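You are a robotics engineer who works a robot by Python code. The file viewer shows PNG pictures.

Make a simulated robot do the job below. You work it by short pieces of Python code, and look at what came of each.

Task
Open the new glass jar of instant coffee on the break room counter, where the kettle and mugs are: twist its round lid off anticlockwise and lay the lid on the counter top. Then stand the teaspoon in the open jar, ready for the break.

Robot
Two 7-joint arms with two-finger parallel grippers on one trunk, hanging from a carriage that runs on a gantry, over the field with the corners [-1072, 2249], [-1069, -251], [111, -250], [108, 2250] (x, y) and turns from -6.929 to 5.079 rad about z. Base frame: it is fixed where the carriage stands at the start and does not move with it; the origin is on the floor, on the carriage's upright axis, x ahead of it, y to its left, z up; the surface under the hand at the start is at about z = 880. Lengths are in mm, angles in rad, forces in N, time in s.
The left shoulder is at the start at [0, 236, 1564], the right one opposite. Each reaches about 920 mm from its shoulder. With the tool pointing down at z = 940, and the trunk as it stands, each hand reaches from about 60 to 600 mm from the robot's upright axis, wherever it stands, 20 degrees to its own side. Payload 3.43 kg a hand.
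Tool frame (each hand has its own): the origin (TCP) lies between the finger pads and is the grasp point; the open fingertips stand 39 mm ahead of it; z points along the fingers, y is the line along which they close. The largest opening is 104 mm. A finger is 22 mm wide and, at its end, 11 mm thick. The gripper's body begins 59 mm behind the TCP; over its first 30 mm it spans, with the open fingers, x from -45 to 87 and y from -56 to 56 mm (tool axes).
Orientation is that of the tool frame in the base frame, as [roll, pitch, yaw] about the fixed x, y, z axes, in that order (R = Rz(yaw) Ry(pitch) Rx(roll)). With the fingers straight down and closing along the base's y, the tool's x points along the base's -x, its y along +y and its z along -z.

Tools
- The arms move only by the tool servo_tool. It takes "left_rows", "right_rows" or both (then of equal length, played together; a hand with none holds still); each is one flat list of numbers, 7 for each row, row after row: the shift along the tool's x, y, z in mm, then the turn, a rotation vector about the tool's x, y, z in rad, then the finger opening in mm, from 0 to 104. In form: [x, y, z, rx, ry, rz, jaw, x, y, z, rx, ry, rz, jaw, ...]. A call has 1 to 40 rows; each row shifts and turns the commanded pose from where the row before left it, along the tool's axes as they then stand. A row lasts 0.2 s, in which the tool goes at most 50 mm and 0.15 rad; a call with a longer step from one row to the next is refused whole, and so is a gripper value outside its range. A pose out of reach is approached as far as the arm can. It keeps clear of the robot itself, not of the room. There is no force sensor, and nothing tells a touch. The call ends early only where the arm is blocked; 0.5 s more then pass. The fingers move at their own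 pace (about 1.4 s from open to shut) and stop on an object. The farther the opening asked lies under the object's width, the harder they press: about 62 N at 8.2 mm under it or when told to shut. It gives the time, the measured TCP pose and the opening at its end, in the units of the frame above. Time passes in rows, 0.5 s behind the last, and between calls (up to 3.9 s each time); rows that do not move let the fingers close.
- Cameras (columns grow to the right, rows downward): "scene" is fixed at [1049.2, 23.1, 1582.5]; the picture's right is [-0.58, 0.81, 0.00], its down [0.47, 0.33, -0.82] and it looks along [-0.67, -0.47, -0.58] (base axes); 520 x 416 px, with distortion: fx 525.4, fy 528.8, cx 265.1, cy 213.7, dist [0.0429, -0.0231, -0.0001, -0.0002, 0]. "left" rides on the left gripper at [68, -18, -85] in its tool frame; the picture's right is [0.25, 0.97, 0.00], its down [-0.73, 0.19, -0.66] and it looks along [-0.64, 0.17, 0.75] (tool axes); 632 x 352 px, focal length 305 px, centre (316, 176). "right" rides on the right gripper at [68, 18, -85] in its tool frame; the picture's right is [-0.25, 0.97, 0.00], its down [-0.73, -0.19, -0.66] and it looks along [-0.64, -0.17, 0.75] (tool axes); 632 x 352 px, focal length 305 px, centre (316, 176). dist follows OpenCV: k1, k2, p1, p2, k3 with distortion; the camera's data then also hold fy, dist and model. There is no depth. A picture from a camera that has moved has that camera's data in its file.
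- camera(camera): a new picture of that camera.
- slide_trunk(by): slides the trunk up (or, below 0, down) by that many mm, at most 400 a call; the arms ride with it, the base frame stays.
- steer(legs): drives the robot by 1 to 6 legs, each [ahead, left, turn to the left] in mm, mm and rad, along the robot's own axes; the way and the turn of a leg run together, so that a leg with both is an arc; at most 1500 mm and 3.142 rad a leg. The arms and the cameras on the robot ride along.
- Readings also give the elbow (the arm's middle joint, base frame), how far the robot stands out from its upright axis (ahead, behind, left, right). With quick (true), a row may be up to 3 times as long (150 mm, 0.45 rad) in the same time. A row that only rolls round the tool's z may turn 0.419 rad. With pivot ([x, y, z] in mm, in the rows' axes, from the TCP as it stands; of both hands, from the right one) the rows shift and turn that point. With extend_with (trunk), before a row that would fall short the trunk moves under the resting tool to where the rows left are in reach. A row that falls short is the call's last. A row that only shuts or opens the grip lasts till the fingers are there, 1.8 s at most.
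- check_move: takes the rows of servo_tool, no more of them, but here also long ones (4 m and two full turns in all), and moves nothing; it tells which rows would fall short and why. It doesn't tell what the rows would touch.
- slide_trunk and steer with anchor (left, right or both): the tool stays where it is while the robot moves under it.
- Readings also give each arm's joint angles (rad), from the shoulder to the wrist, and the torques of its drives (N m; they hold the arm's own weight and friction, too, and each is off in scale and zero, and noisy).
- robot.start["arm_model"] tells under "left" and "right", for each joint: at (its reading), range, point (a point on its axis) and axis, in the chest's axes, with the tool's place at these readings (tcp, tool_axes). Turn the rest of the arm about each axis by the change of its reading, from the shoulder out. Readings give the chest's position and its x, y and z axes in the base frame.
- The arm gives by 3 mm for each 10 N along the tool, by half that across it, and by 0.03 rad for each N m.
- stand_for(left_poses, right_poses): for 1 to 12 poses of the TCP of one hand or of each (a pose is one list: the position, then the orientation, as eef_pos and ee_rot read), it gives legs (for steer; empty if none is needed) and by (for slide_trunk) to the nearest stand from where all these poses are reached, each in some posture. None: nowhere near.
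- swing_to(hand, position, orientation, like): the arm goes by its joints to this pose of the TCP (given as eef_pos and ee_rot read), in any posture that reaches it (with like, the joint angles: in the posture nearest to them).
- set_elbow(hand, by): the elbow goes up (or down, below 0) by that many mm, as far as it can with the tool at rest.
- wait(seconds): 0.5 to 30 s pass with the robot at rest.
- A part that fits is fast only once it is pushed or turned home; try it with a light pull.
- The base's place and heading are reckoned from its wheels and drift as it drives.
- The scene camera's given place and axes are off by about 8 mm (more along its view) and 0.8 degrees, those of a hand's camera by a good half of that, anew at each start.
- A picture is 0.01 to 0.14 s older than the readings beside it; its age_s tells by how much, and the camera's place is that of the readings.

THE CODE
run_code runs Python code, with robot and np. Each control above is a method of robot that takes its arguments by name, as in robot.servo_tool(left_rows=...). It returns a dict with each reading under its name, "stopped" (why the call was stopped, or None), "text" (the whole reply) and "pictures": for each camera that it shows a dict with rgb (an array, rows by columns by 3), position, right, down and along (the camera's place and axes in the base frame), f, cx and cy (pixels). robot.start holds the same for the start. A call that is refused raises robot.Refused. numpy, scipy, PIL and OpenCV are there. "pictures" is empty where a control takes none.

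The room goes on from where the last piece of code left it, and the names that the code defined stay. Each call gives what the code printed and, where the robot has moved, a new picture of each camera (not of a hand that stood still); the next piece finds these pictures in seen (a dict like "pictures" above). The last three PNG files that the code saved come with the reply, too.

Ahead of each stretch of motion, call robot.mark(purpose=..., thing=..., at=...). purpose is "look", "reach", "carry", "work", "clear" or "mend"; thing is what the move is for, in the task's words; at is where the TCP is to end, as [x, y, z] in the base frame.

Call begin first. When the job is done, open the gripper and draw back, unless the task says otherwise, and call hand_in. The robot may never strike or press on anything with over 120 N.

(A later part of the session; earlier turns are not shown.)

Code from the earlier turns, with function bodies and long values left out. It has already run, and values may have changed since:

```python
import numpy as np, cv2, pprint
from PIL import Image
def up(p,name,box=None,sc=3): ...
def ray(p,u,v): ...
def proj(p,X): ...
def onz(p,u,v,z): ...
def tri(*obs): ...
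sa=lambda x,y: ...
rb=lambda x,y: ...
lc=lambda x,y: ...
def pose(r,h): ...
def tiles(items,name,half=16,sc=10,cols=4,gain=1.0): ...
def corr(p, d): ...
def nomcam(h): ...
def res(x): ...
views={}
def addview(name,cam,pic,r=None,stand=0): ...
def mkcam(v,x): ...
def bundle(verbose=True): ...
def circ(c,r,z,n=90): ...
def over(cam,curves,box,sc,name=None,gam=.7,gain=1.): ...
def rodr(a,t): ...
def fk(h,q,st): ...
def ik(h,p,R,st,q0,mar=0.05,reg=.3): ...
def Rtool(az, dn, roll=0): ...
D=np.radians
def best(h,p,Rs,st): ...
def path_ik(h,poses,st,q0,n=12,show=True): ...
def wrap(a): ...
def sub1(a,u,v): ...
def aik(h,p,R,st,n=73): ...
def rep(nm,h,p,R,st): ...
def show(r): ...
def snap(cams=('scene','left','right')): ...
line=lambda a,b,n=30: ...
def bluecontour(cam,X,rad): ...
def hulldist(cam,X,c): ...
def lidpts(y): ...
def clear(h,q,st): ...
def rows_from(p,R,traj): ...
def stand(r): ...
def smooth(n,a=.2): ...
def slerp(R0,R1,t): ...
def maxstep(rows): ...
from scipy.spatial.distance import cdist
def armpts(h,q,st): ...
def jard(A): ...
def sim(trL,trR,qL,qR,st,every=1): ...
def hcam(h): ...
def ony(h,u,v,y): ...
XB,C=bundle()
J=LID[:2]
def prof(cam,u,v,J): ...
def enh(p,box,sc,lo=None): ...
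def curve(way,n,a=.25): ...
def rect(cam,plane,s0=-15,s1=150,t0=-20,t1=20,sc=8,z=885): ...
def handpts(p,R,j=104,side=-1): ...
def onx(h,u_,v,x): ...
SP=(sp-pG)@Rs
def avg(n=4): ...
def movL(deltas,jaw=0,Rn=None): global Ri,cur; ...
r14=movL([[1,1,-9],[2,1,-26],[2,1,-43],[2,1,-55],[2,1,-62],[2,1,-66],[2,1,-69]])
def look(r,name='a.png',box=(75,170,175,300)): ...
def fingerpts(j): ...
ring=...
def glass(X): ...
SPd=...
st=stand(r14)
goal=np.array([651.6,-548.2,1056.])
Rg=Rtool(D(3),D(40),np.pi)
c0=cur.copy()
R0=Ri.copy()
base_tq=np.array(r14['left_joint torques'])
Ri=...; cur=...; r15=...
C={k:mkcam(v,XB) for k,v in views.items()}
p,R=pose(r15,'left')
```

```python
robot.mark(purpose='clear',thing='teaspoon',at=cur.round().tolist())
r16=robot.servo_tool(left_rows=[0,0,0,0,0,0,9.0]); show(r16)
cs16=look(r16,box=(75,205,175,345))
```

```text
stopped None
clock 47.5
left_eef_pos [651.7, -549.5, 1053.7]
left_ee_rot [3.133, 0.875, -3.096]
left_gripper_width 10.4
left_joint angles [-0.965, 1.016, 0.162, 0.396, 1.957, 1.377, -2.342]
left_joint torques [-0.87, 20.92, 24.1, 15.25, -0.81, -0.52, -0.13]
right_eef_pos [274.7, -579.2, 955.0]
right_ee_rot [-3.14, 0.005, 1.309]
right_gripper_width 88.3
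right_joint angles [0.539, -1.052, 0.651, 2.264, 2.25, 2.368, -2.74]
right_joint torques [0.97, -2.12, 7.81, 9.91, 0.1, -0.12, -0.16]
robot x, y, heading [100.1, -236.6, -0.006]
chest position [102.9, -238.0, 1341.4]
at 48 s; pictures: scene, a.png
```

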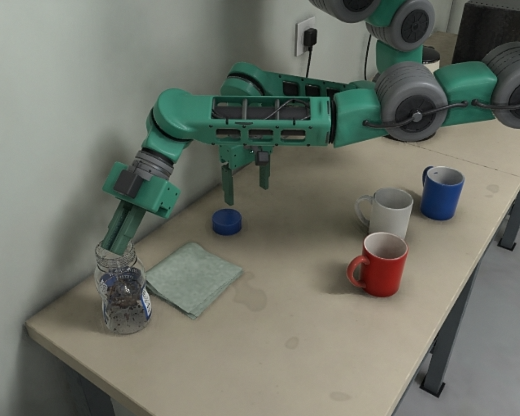

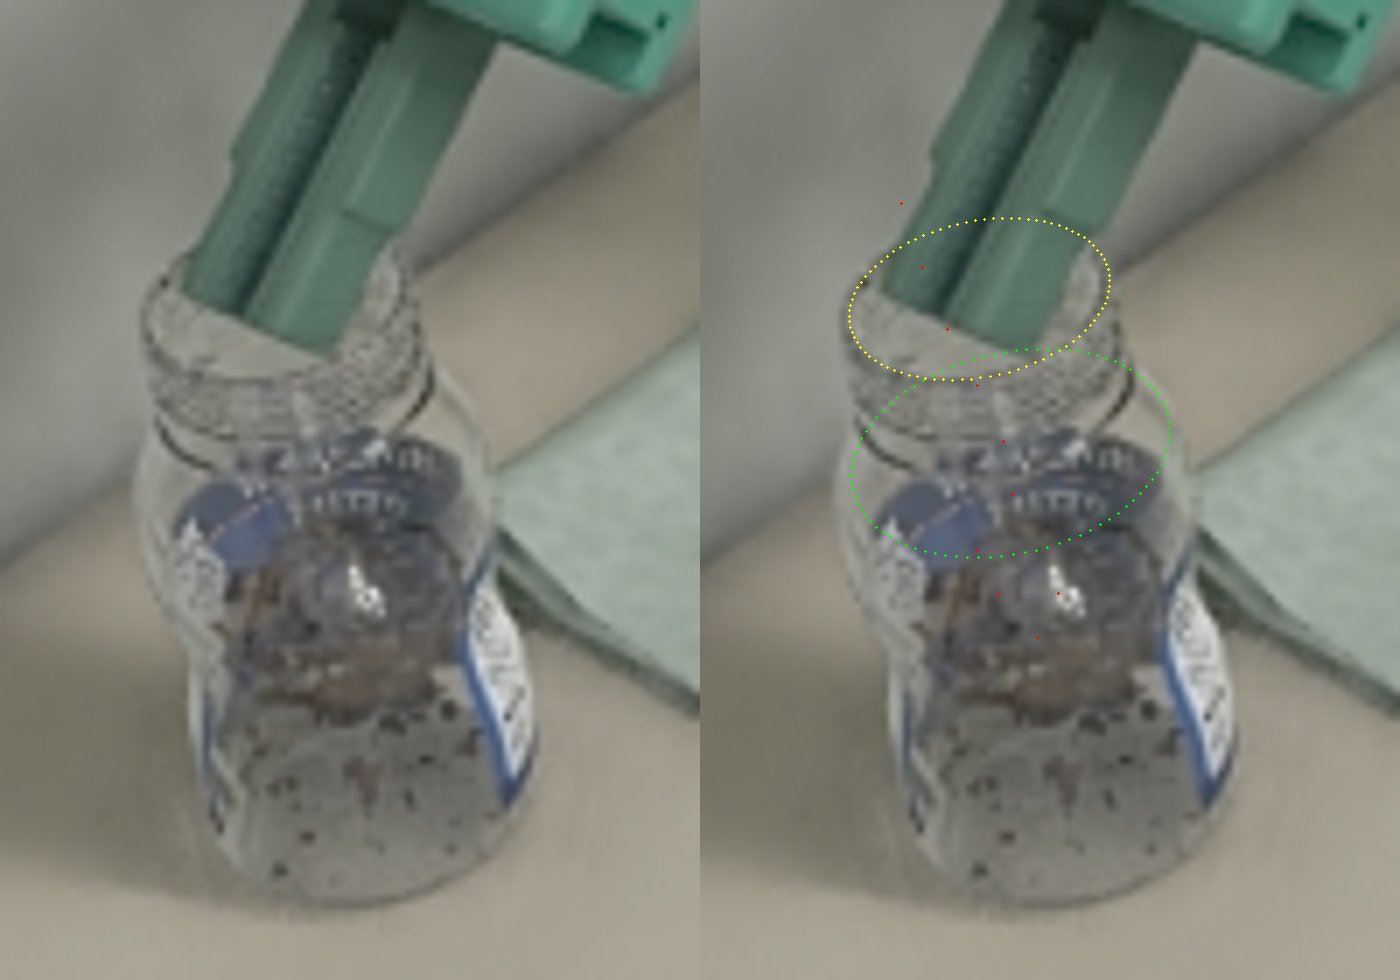

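```python
L16=robot.camera(camera='left')['pictures']['left']; up(L16,'a.png',(200,0,480,200),5)
```

```text
at 53 s; pictures: a.png
```

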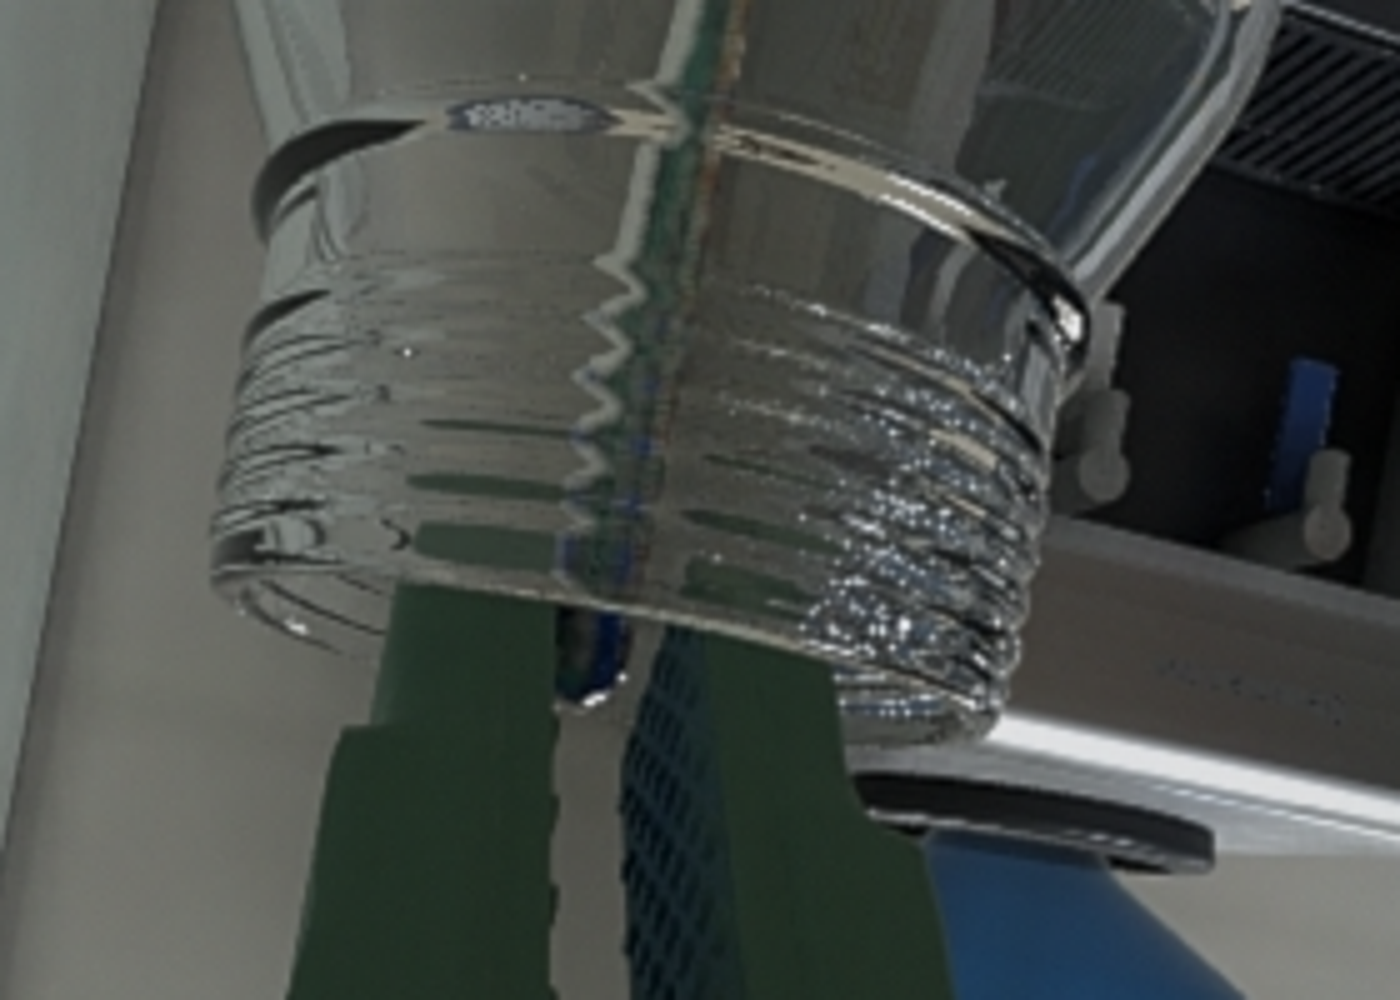

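```python
cs17=avg(6); box=(85,228,165,340)
Image.fromarray(np.hstack([over(cs16,[],box,9),over(cs17,[],box,9)])).save('a.png')
cl=mkcam(dict(cam='left',pic=L16,stand=1,pose=pose(r16,'left')),XB)
o_,d=ray(cl,317.5,141)
for x in(640,650,660,670,680): print((o_+d*(x-o_[0])/d[0]).round(1))
Image.fromarray(np.hstack([over(C['L15'],[],(280,0,380,180),6,gam=.5),over(cl,[],(280,0,380,180),6,gam=.5)])).save('b.png')
```

```text
[ 640.  -553.6 1047.5]
[ 650.  -551.6 1046.4]
[ 660.  -549.5 1045.2]
[ 670.  -547.4 1044.1]
[ 680.  -545.4 1042.9]
at 58 s; pictures: a.png, b.png
```

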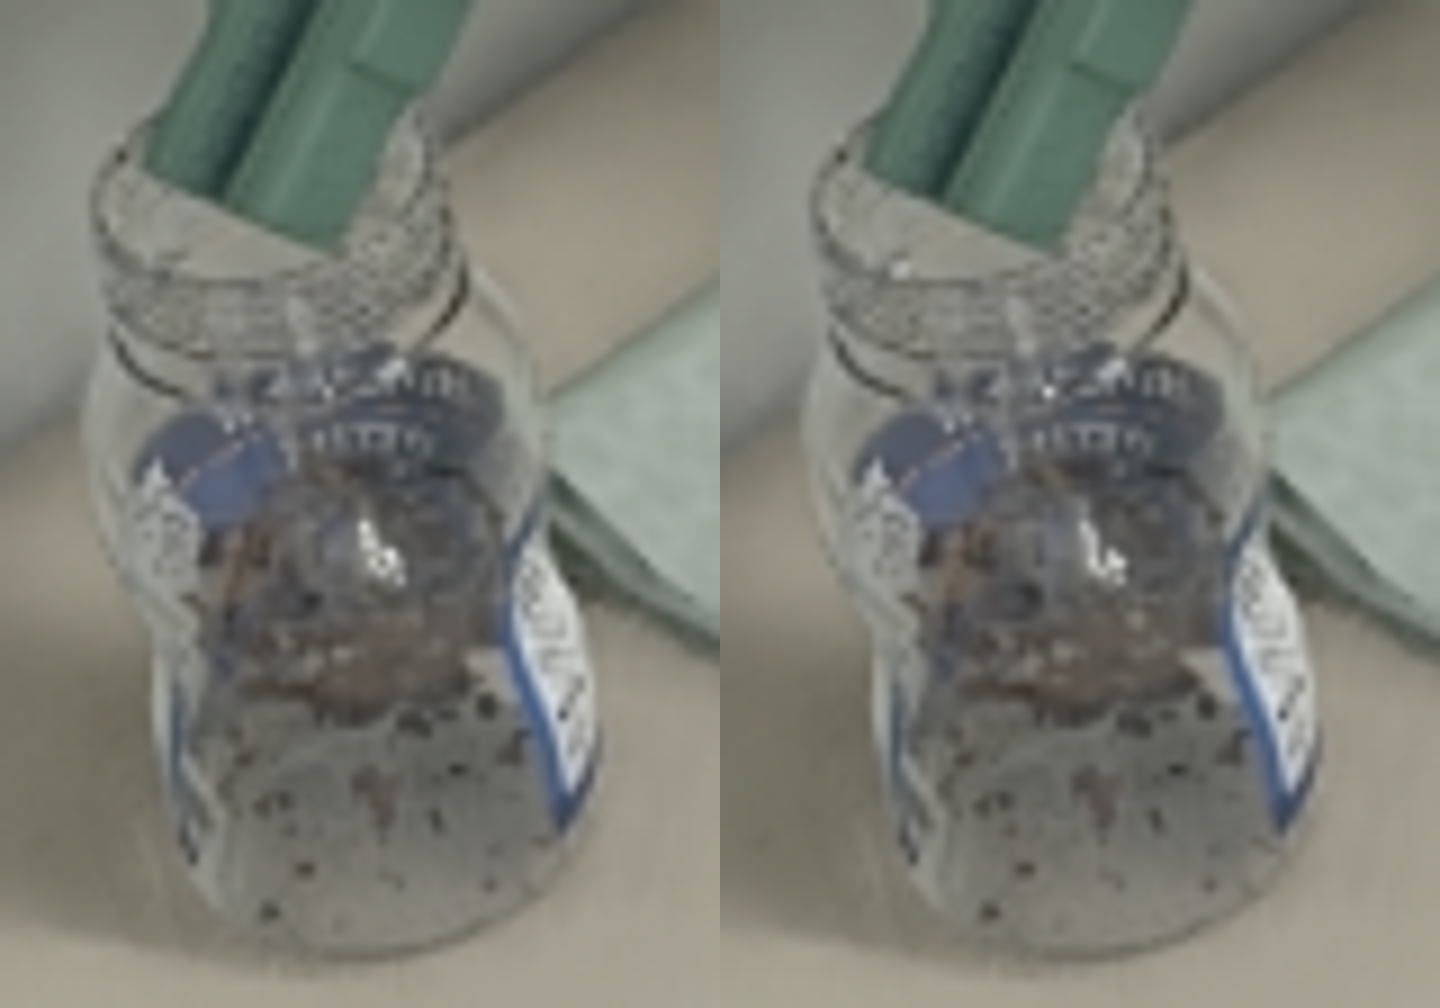

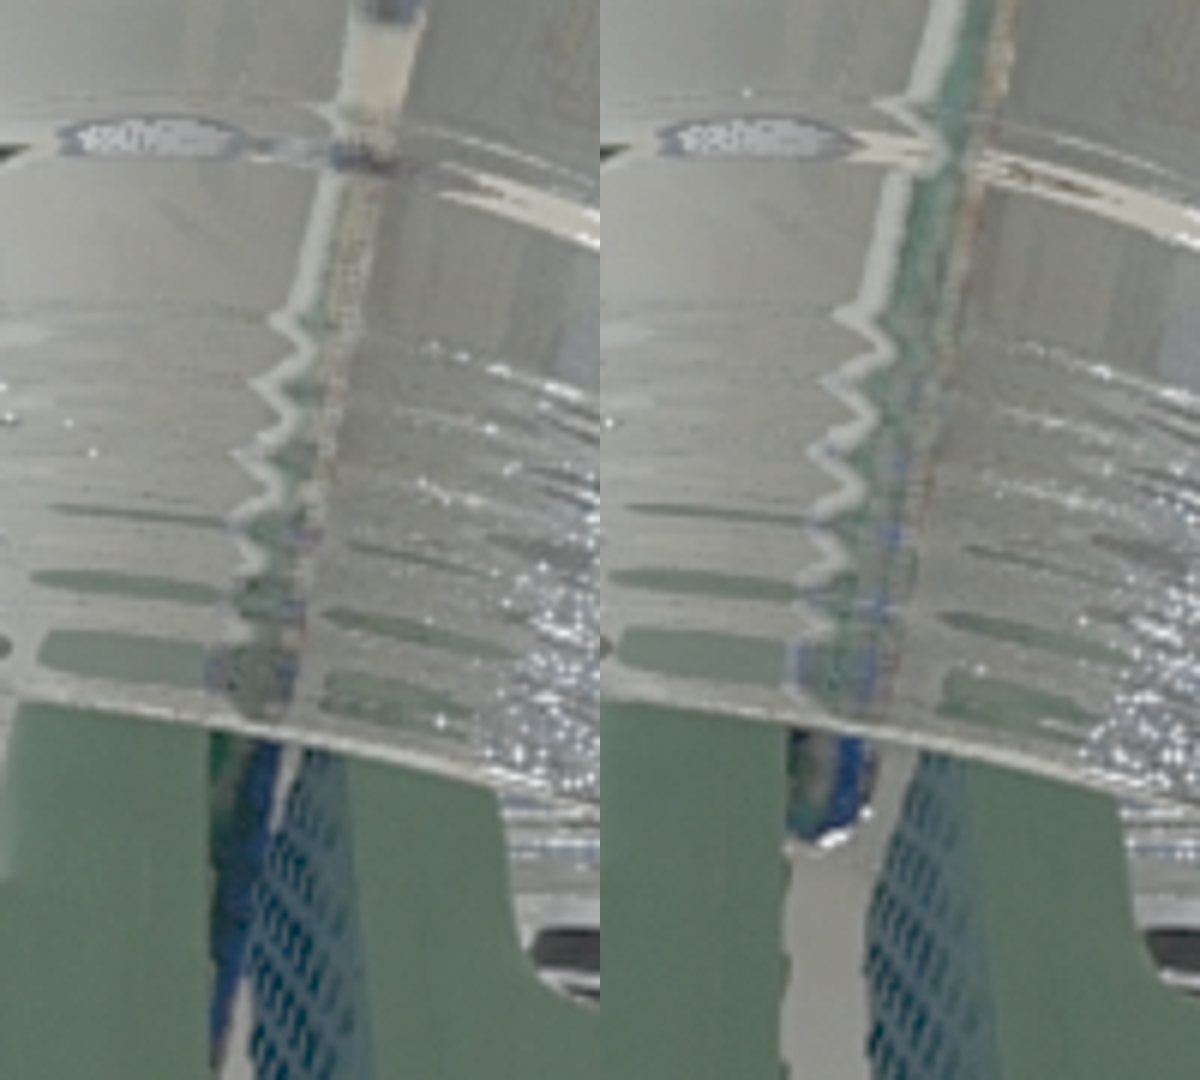

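```python
print(tri((cl,317.5,141),(cs17,85+180/9-.5,228+265/9-.5)))
fin=np.array([565,-505,1112.])
ps=curve([cur,cur+[-9,0,16],cur+[-32,3,38],fin],9)
jw=[12.5,12.5,12.5]+[104]*6
jw=[9,9,9]+[104]*6
trL=[(p,Ri,j) for p,j in zip(ps,jw)]
print([round(glass(p+fingerpts(10.4)@Ri.T),1) for p in ps],[round(glass(p+fingerpts(50)@Ri.T),1) for p in ps])
pR,RR=pose(r16,'right')
qa,qb=sim(trL,[(pR,RR,88)]*9,np.array(r16['left_joint angles']),np.array(r16['right_joint angles']),stand(r16),2)
rl=rows_from(cur,Ri,trL); ck=robot.check_move(left_rows=rl)['text']; print(ck)
assert 'every row is in reach' in ck and min(glass(p+fingerpts(10.4)@Ri.T) for p in ps)>3
robot.mark(purpose='clear',thing='teaspoon in the jar',at=fin.tolist())
r18=robot.servo_tool(left_rows=rl); show(r18); cur=fin
```

```text
(array([ 684.1, -544.1, 1042.1]), [0.5, 0.5])
[np.float64(6.0), np.float64(8.8), np.float64(18.9), np.float64(28.6), np.float64(39.0), np.float64(49.9), np.float64(61.0), np.float64(70.2), np.float64(74.5)] [np.float64(0.1), np.float64(2.1), np.float64(14.4), np.float64(24.3), np.float64(33.5), np.float64(43.1), np.float64(52.8), np.float64(60.1), np.float64(63.6)]
0 [ 649. -548. 1062.] minz 1040 hh 187 arm 108 jar 0 mug 171 e 0.0 0.0 [-0.96  0.95  0.23  0.45  1.96  1.41 -2.39]
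2 [ 631. -547. 1085.] minz 1064 hh 170 arm 100 jar 16 mug 168 e 0.0 0.0 [-0.99  0.83  0.35  0.53  1.93  1.52 -2.48]
4 [ 604. -539. 1102.] minz 1069 hh 147 arm 81 jar 24 mug 151 e 0.0 0.0 [-1.01  0.68  0.48  0.65  1.89  1.63 -2.57]
6 [ 579. -519. 1111.] minz 1077 hh 125 arm 68 jar 35 mug 129 e 0.0 0.0 [-1.03  0.52  0.6   0.78  1.86  1.73 -2.66]
8 [ 565. -505. 1112.] minz 1079 hh 115 arm 62 jar 43 mug 118 e 0.0 0.0 [-1.04  0.42  0.66  0.86  1.83  1.78 -2.71]
every row is in reach
stopped None
clock 64.2
left_eef_pos [563.3, -507.3, 1111.4]
left_ee_rot [-3.139, 0.871, -3.09]
left_gripper_width 104.0
left_joint angles [-1.044, 0.417, 0.679, 0.833, 1.841, 1.768, -2.697]
left_joint torques [-0.65, 16.75, 23.74, 14.8, -0.88, -0.63, -0.16]
right_eef_pos [274.8, -579.4, 955.0]
right_ee_rot [-3.14, 0.003, 1.309]
right_gripper_width 88.3
right_joint angles [0.539, -1.052, 0.651, 2.264, 2.25, 2.368, -2.742]
right_joint torques [0.92, -2.45, 7.77, 9.89, 0.11, -0.11, -0.12]
robot x, y, heading [100.1, -236.6, -0.006]
chest position [102.9, -238.1, 1341.4]
at 64 s; pictures: scene, left
```

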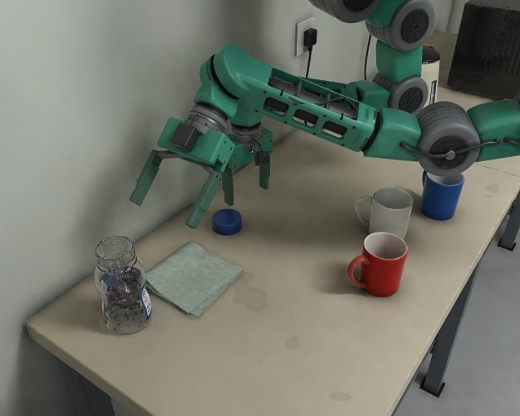

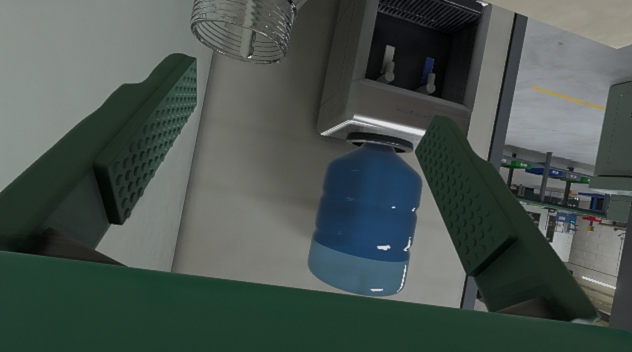

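```python
L18=robot.camera(camera='left')['pictures']['left']; cs18=avg(5)
over(dict(cl,rgb=L18['rgb']),[],(170,0,330,90),7).rotate(180).save('a.png')
Image.fromarray(np.hstack([over(C['S0'],[],(80,225,170,345),7),over(cs18,[],(80,225,170,345),7)])).save('b.png')
Image.fromarray(np.hstack([over(C['S0'],[],(0,0,520,416),1.6,gam=.9),over(cs18,[],(0,0,520,416),1.6,gam=.9)])).save('c.png')
```

```text
at 66 s; pictures: a.png, b.png, c.png
```

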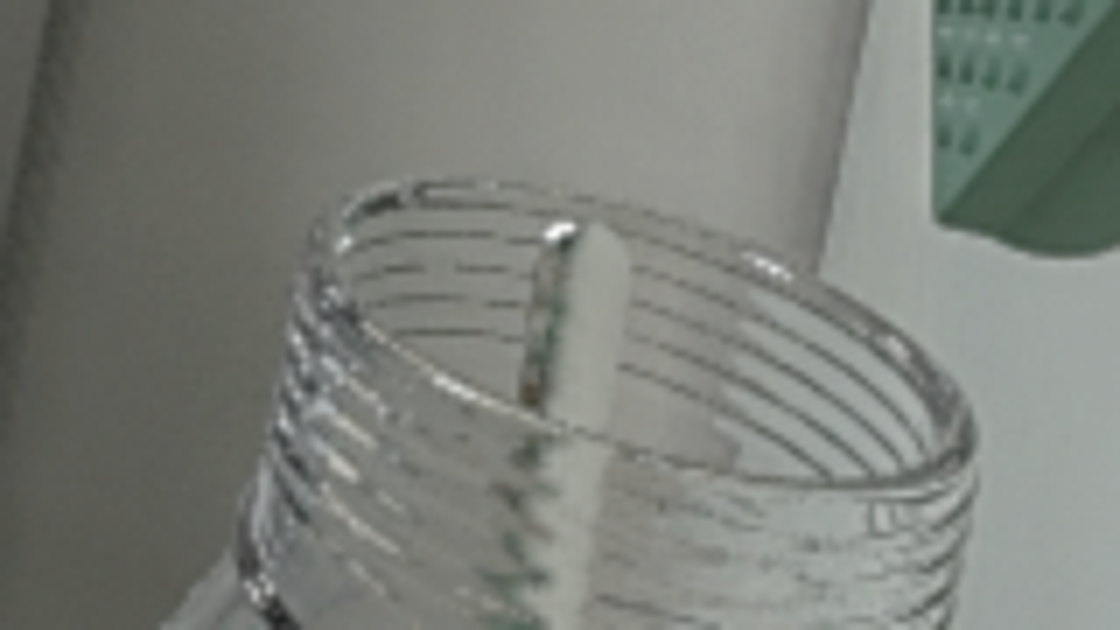

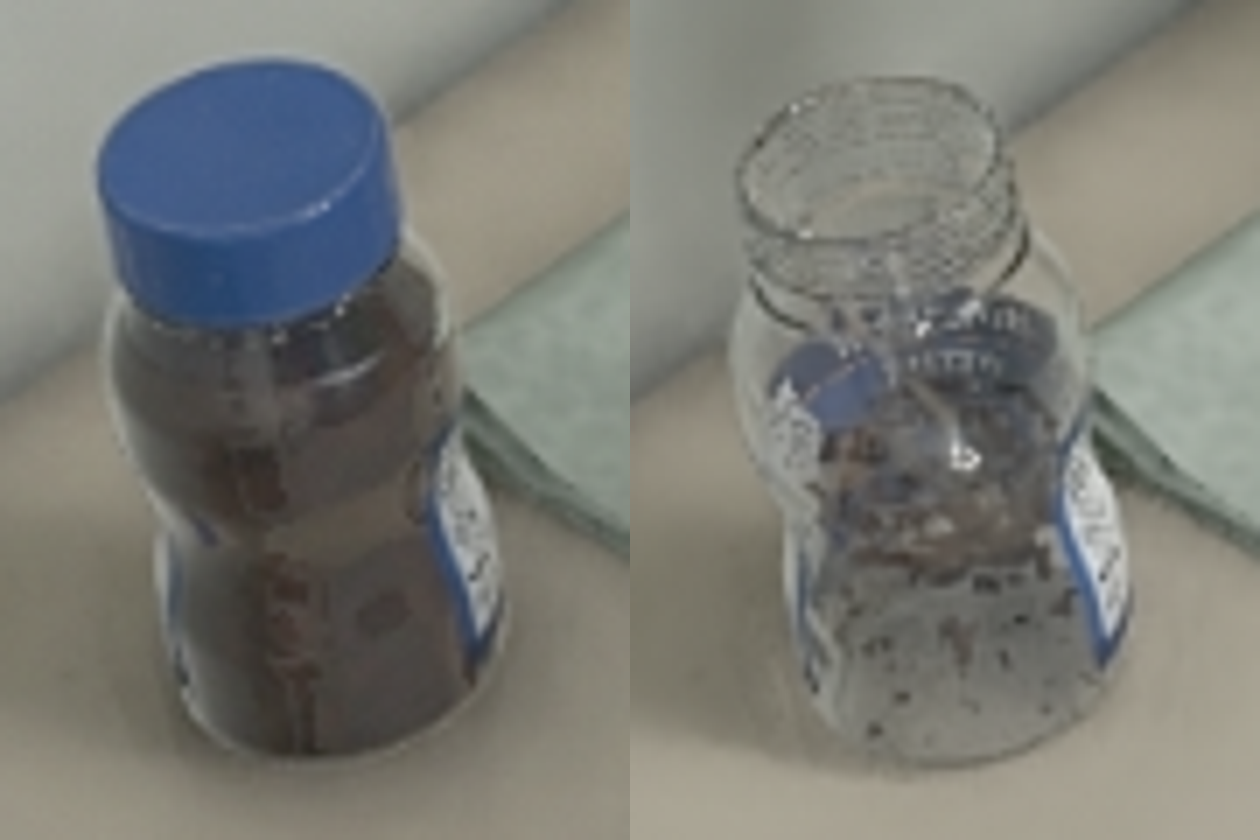

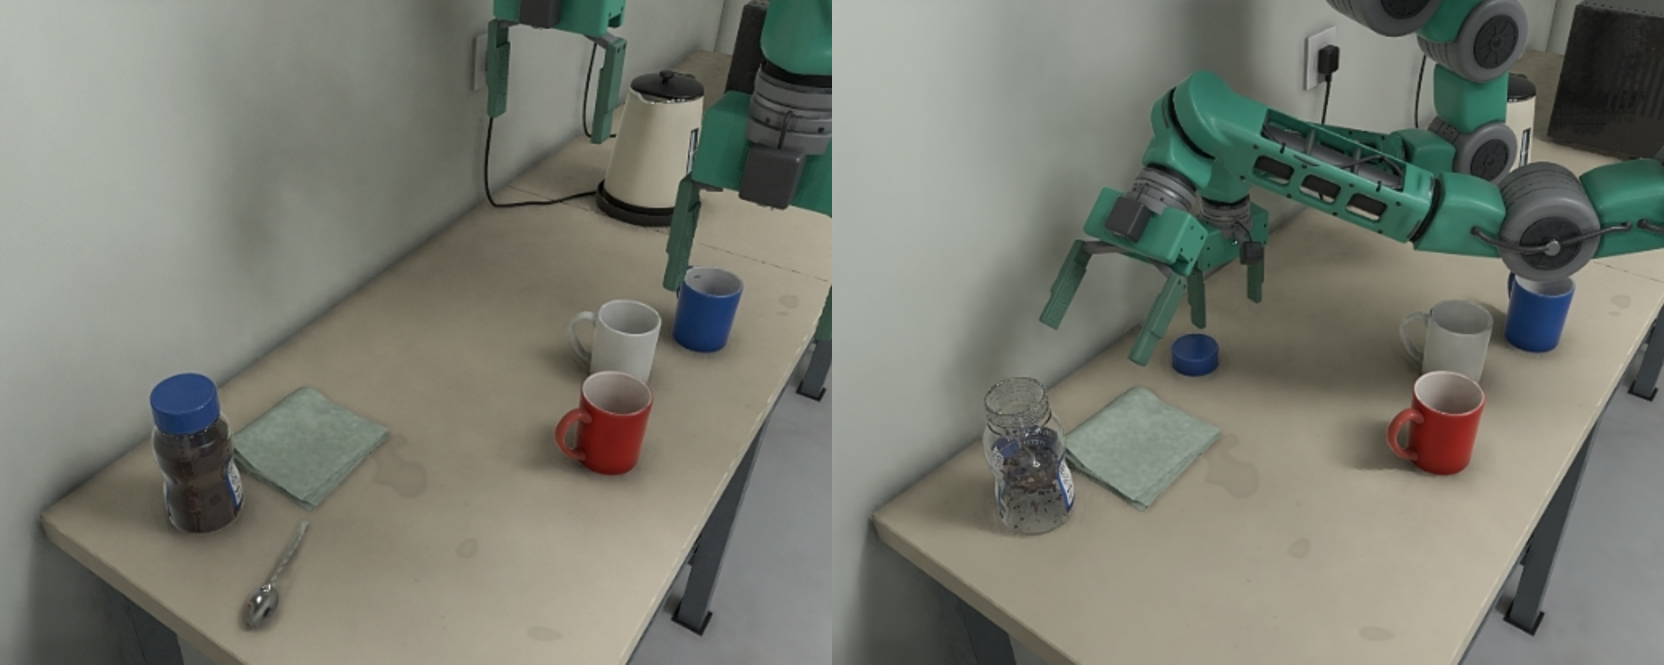

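```python
robot.mark(purpose='clear',thing='lid and jar',at=[275,-579,1055])
r19=robot.slide_trunk(by=100); show(r19)
cs19=avg(5)
Image.fromarray(np.hstack([over(cs18,[],(80,225,170,345),7),over(cs19,[],(80,225,170,345),7)])).save('a.png')
over(cs19,[],(60,120,480,380),3.2,'b.png',gam=.9)
```

```text
stopped None
clock 67.8
left_eef_pos [564.3, -506.0, 1209.6]
left_ee_rot [-3.139, 0.869, -3.092]
left_gripper_width 104.0
left_joint angles [-1.044, 0.429, 0.649, 0.855, 1.84, 1.775, -2.704]
left_joint torques [-0.84, 17.05, 23.99, 15.38, -0.86, -0.63, -0.18]
right_eef_pos [275.3, -578.4, 1055.5]
right_ee_rot [-3.14, 0.005, 1.309]
right_gripper_width 88.3
right_joint angles [0.541, -1.073, 0.681, 2.248, 2.258, 2.354, -2.733]
right_joint torques [0.71, -2.72, 8.26, 10.11, 0.0, 0.0, -0.15]
robot x, y, heading [100.1, -236.6, -0.006]
chest position [101.7, -235.8, 1440.0]
at 68 s; pictures: scene, right, left, a.png, b.png
```

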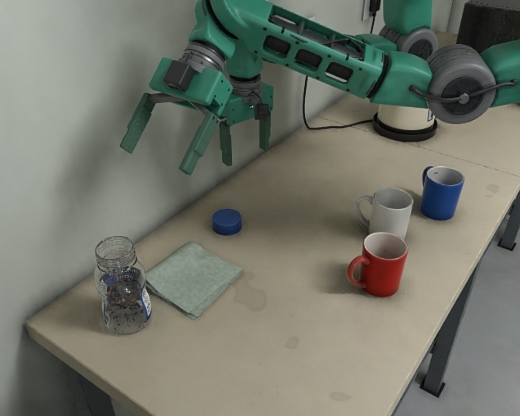

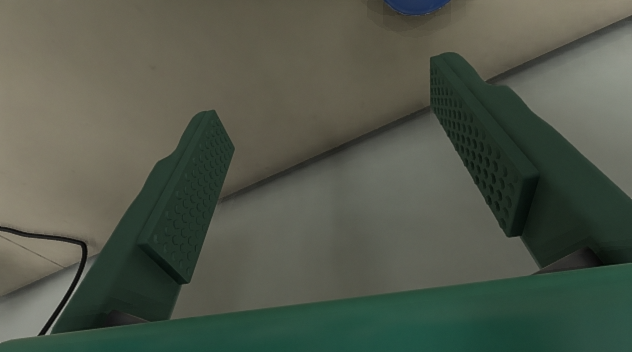

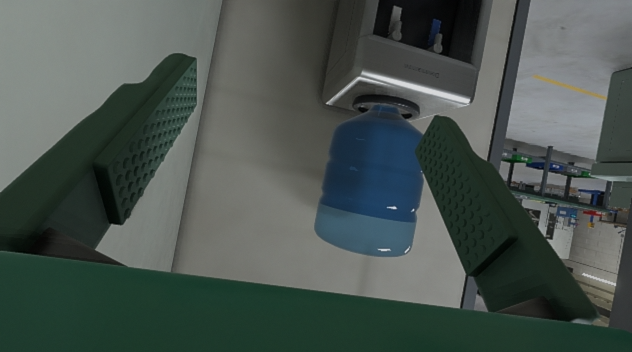

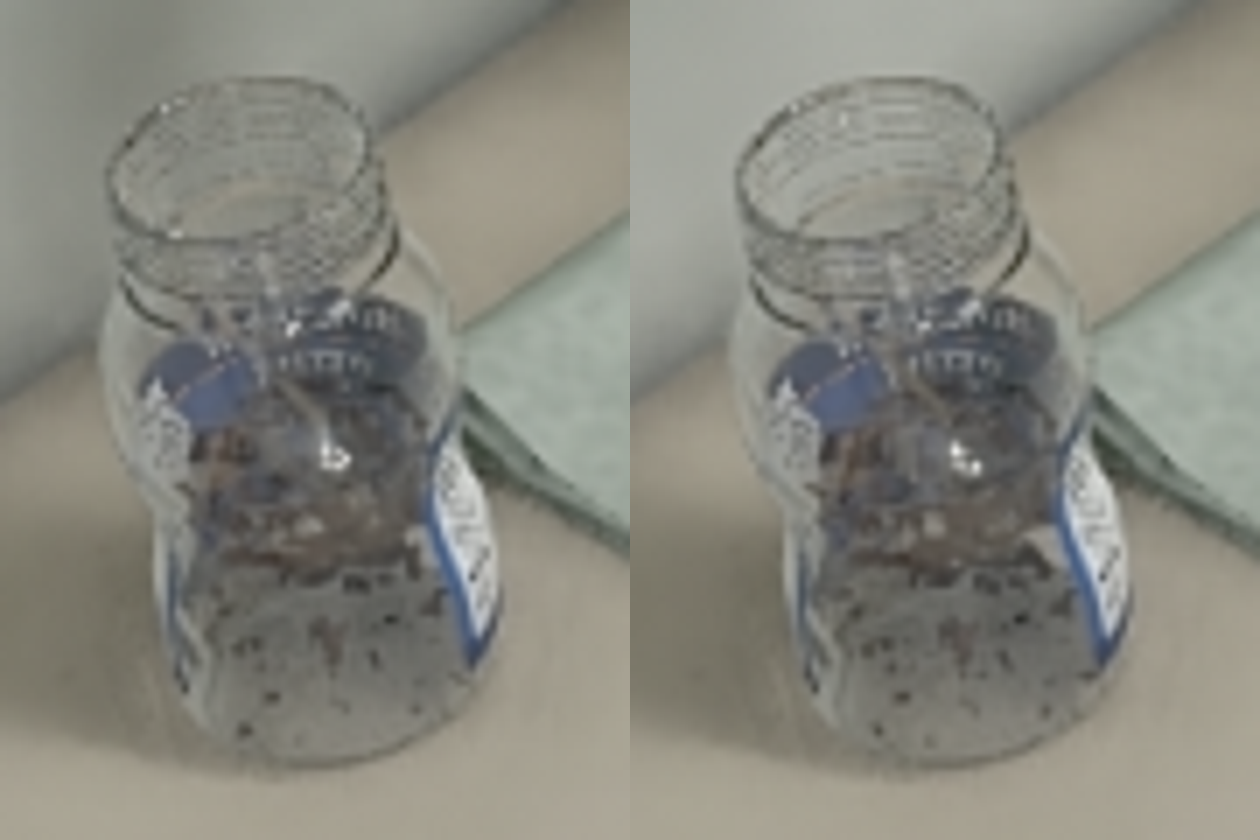

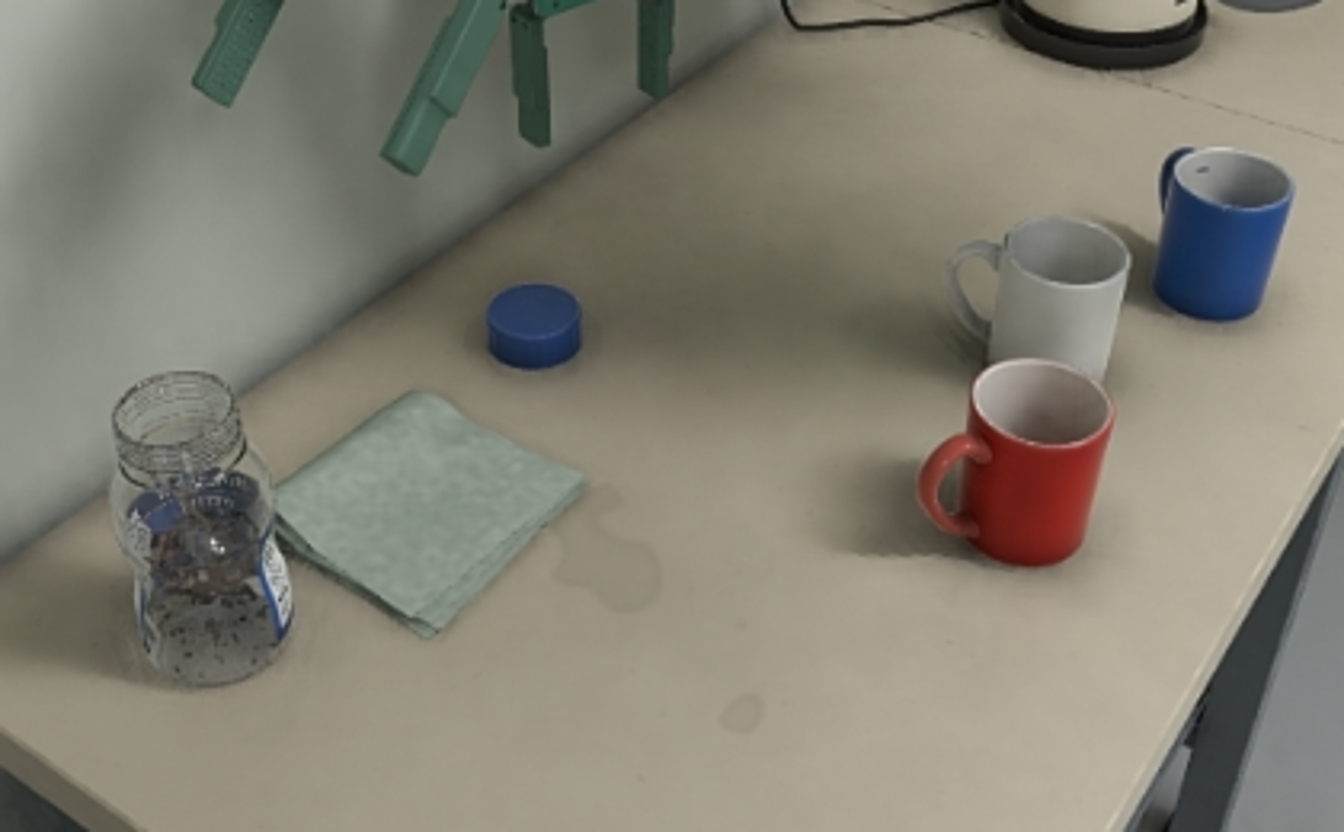

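Request:
hand_in()

```text
Handed in.
```

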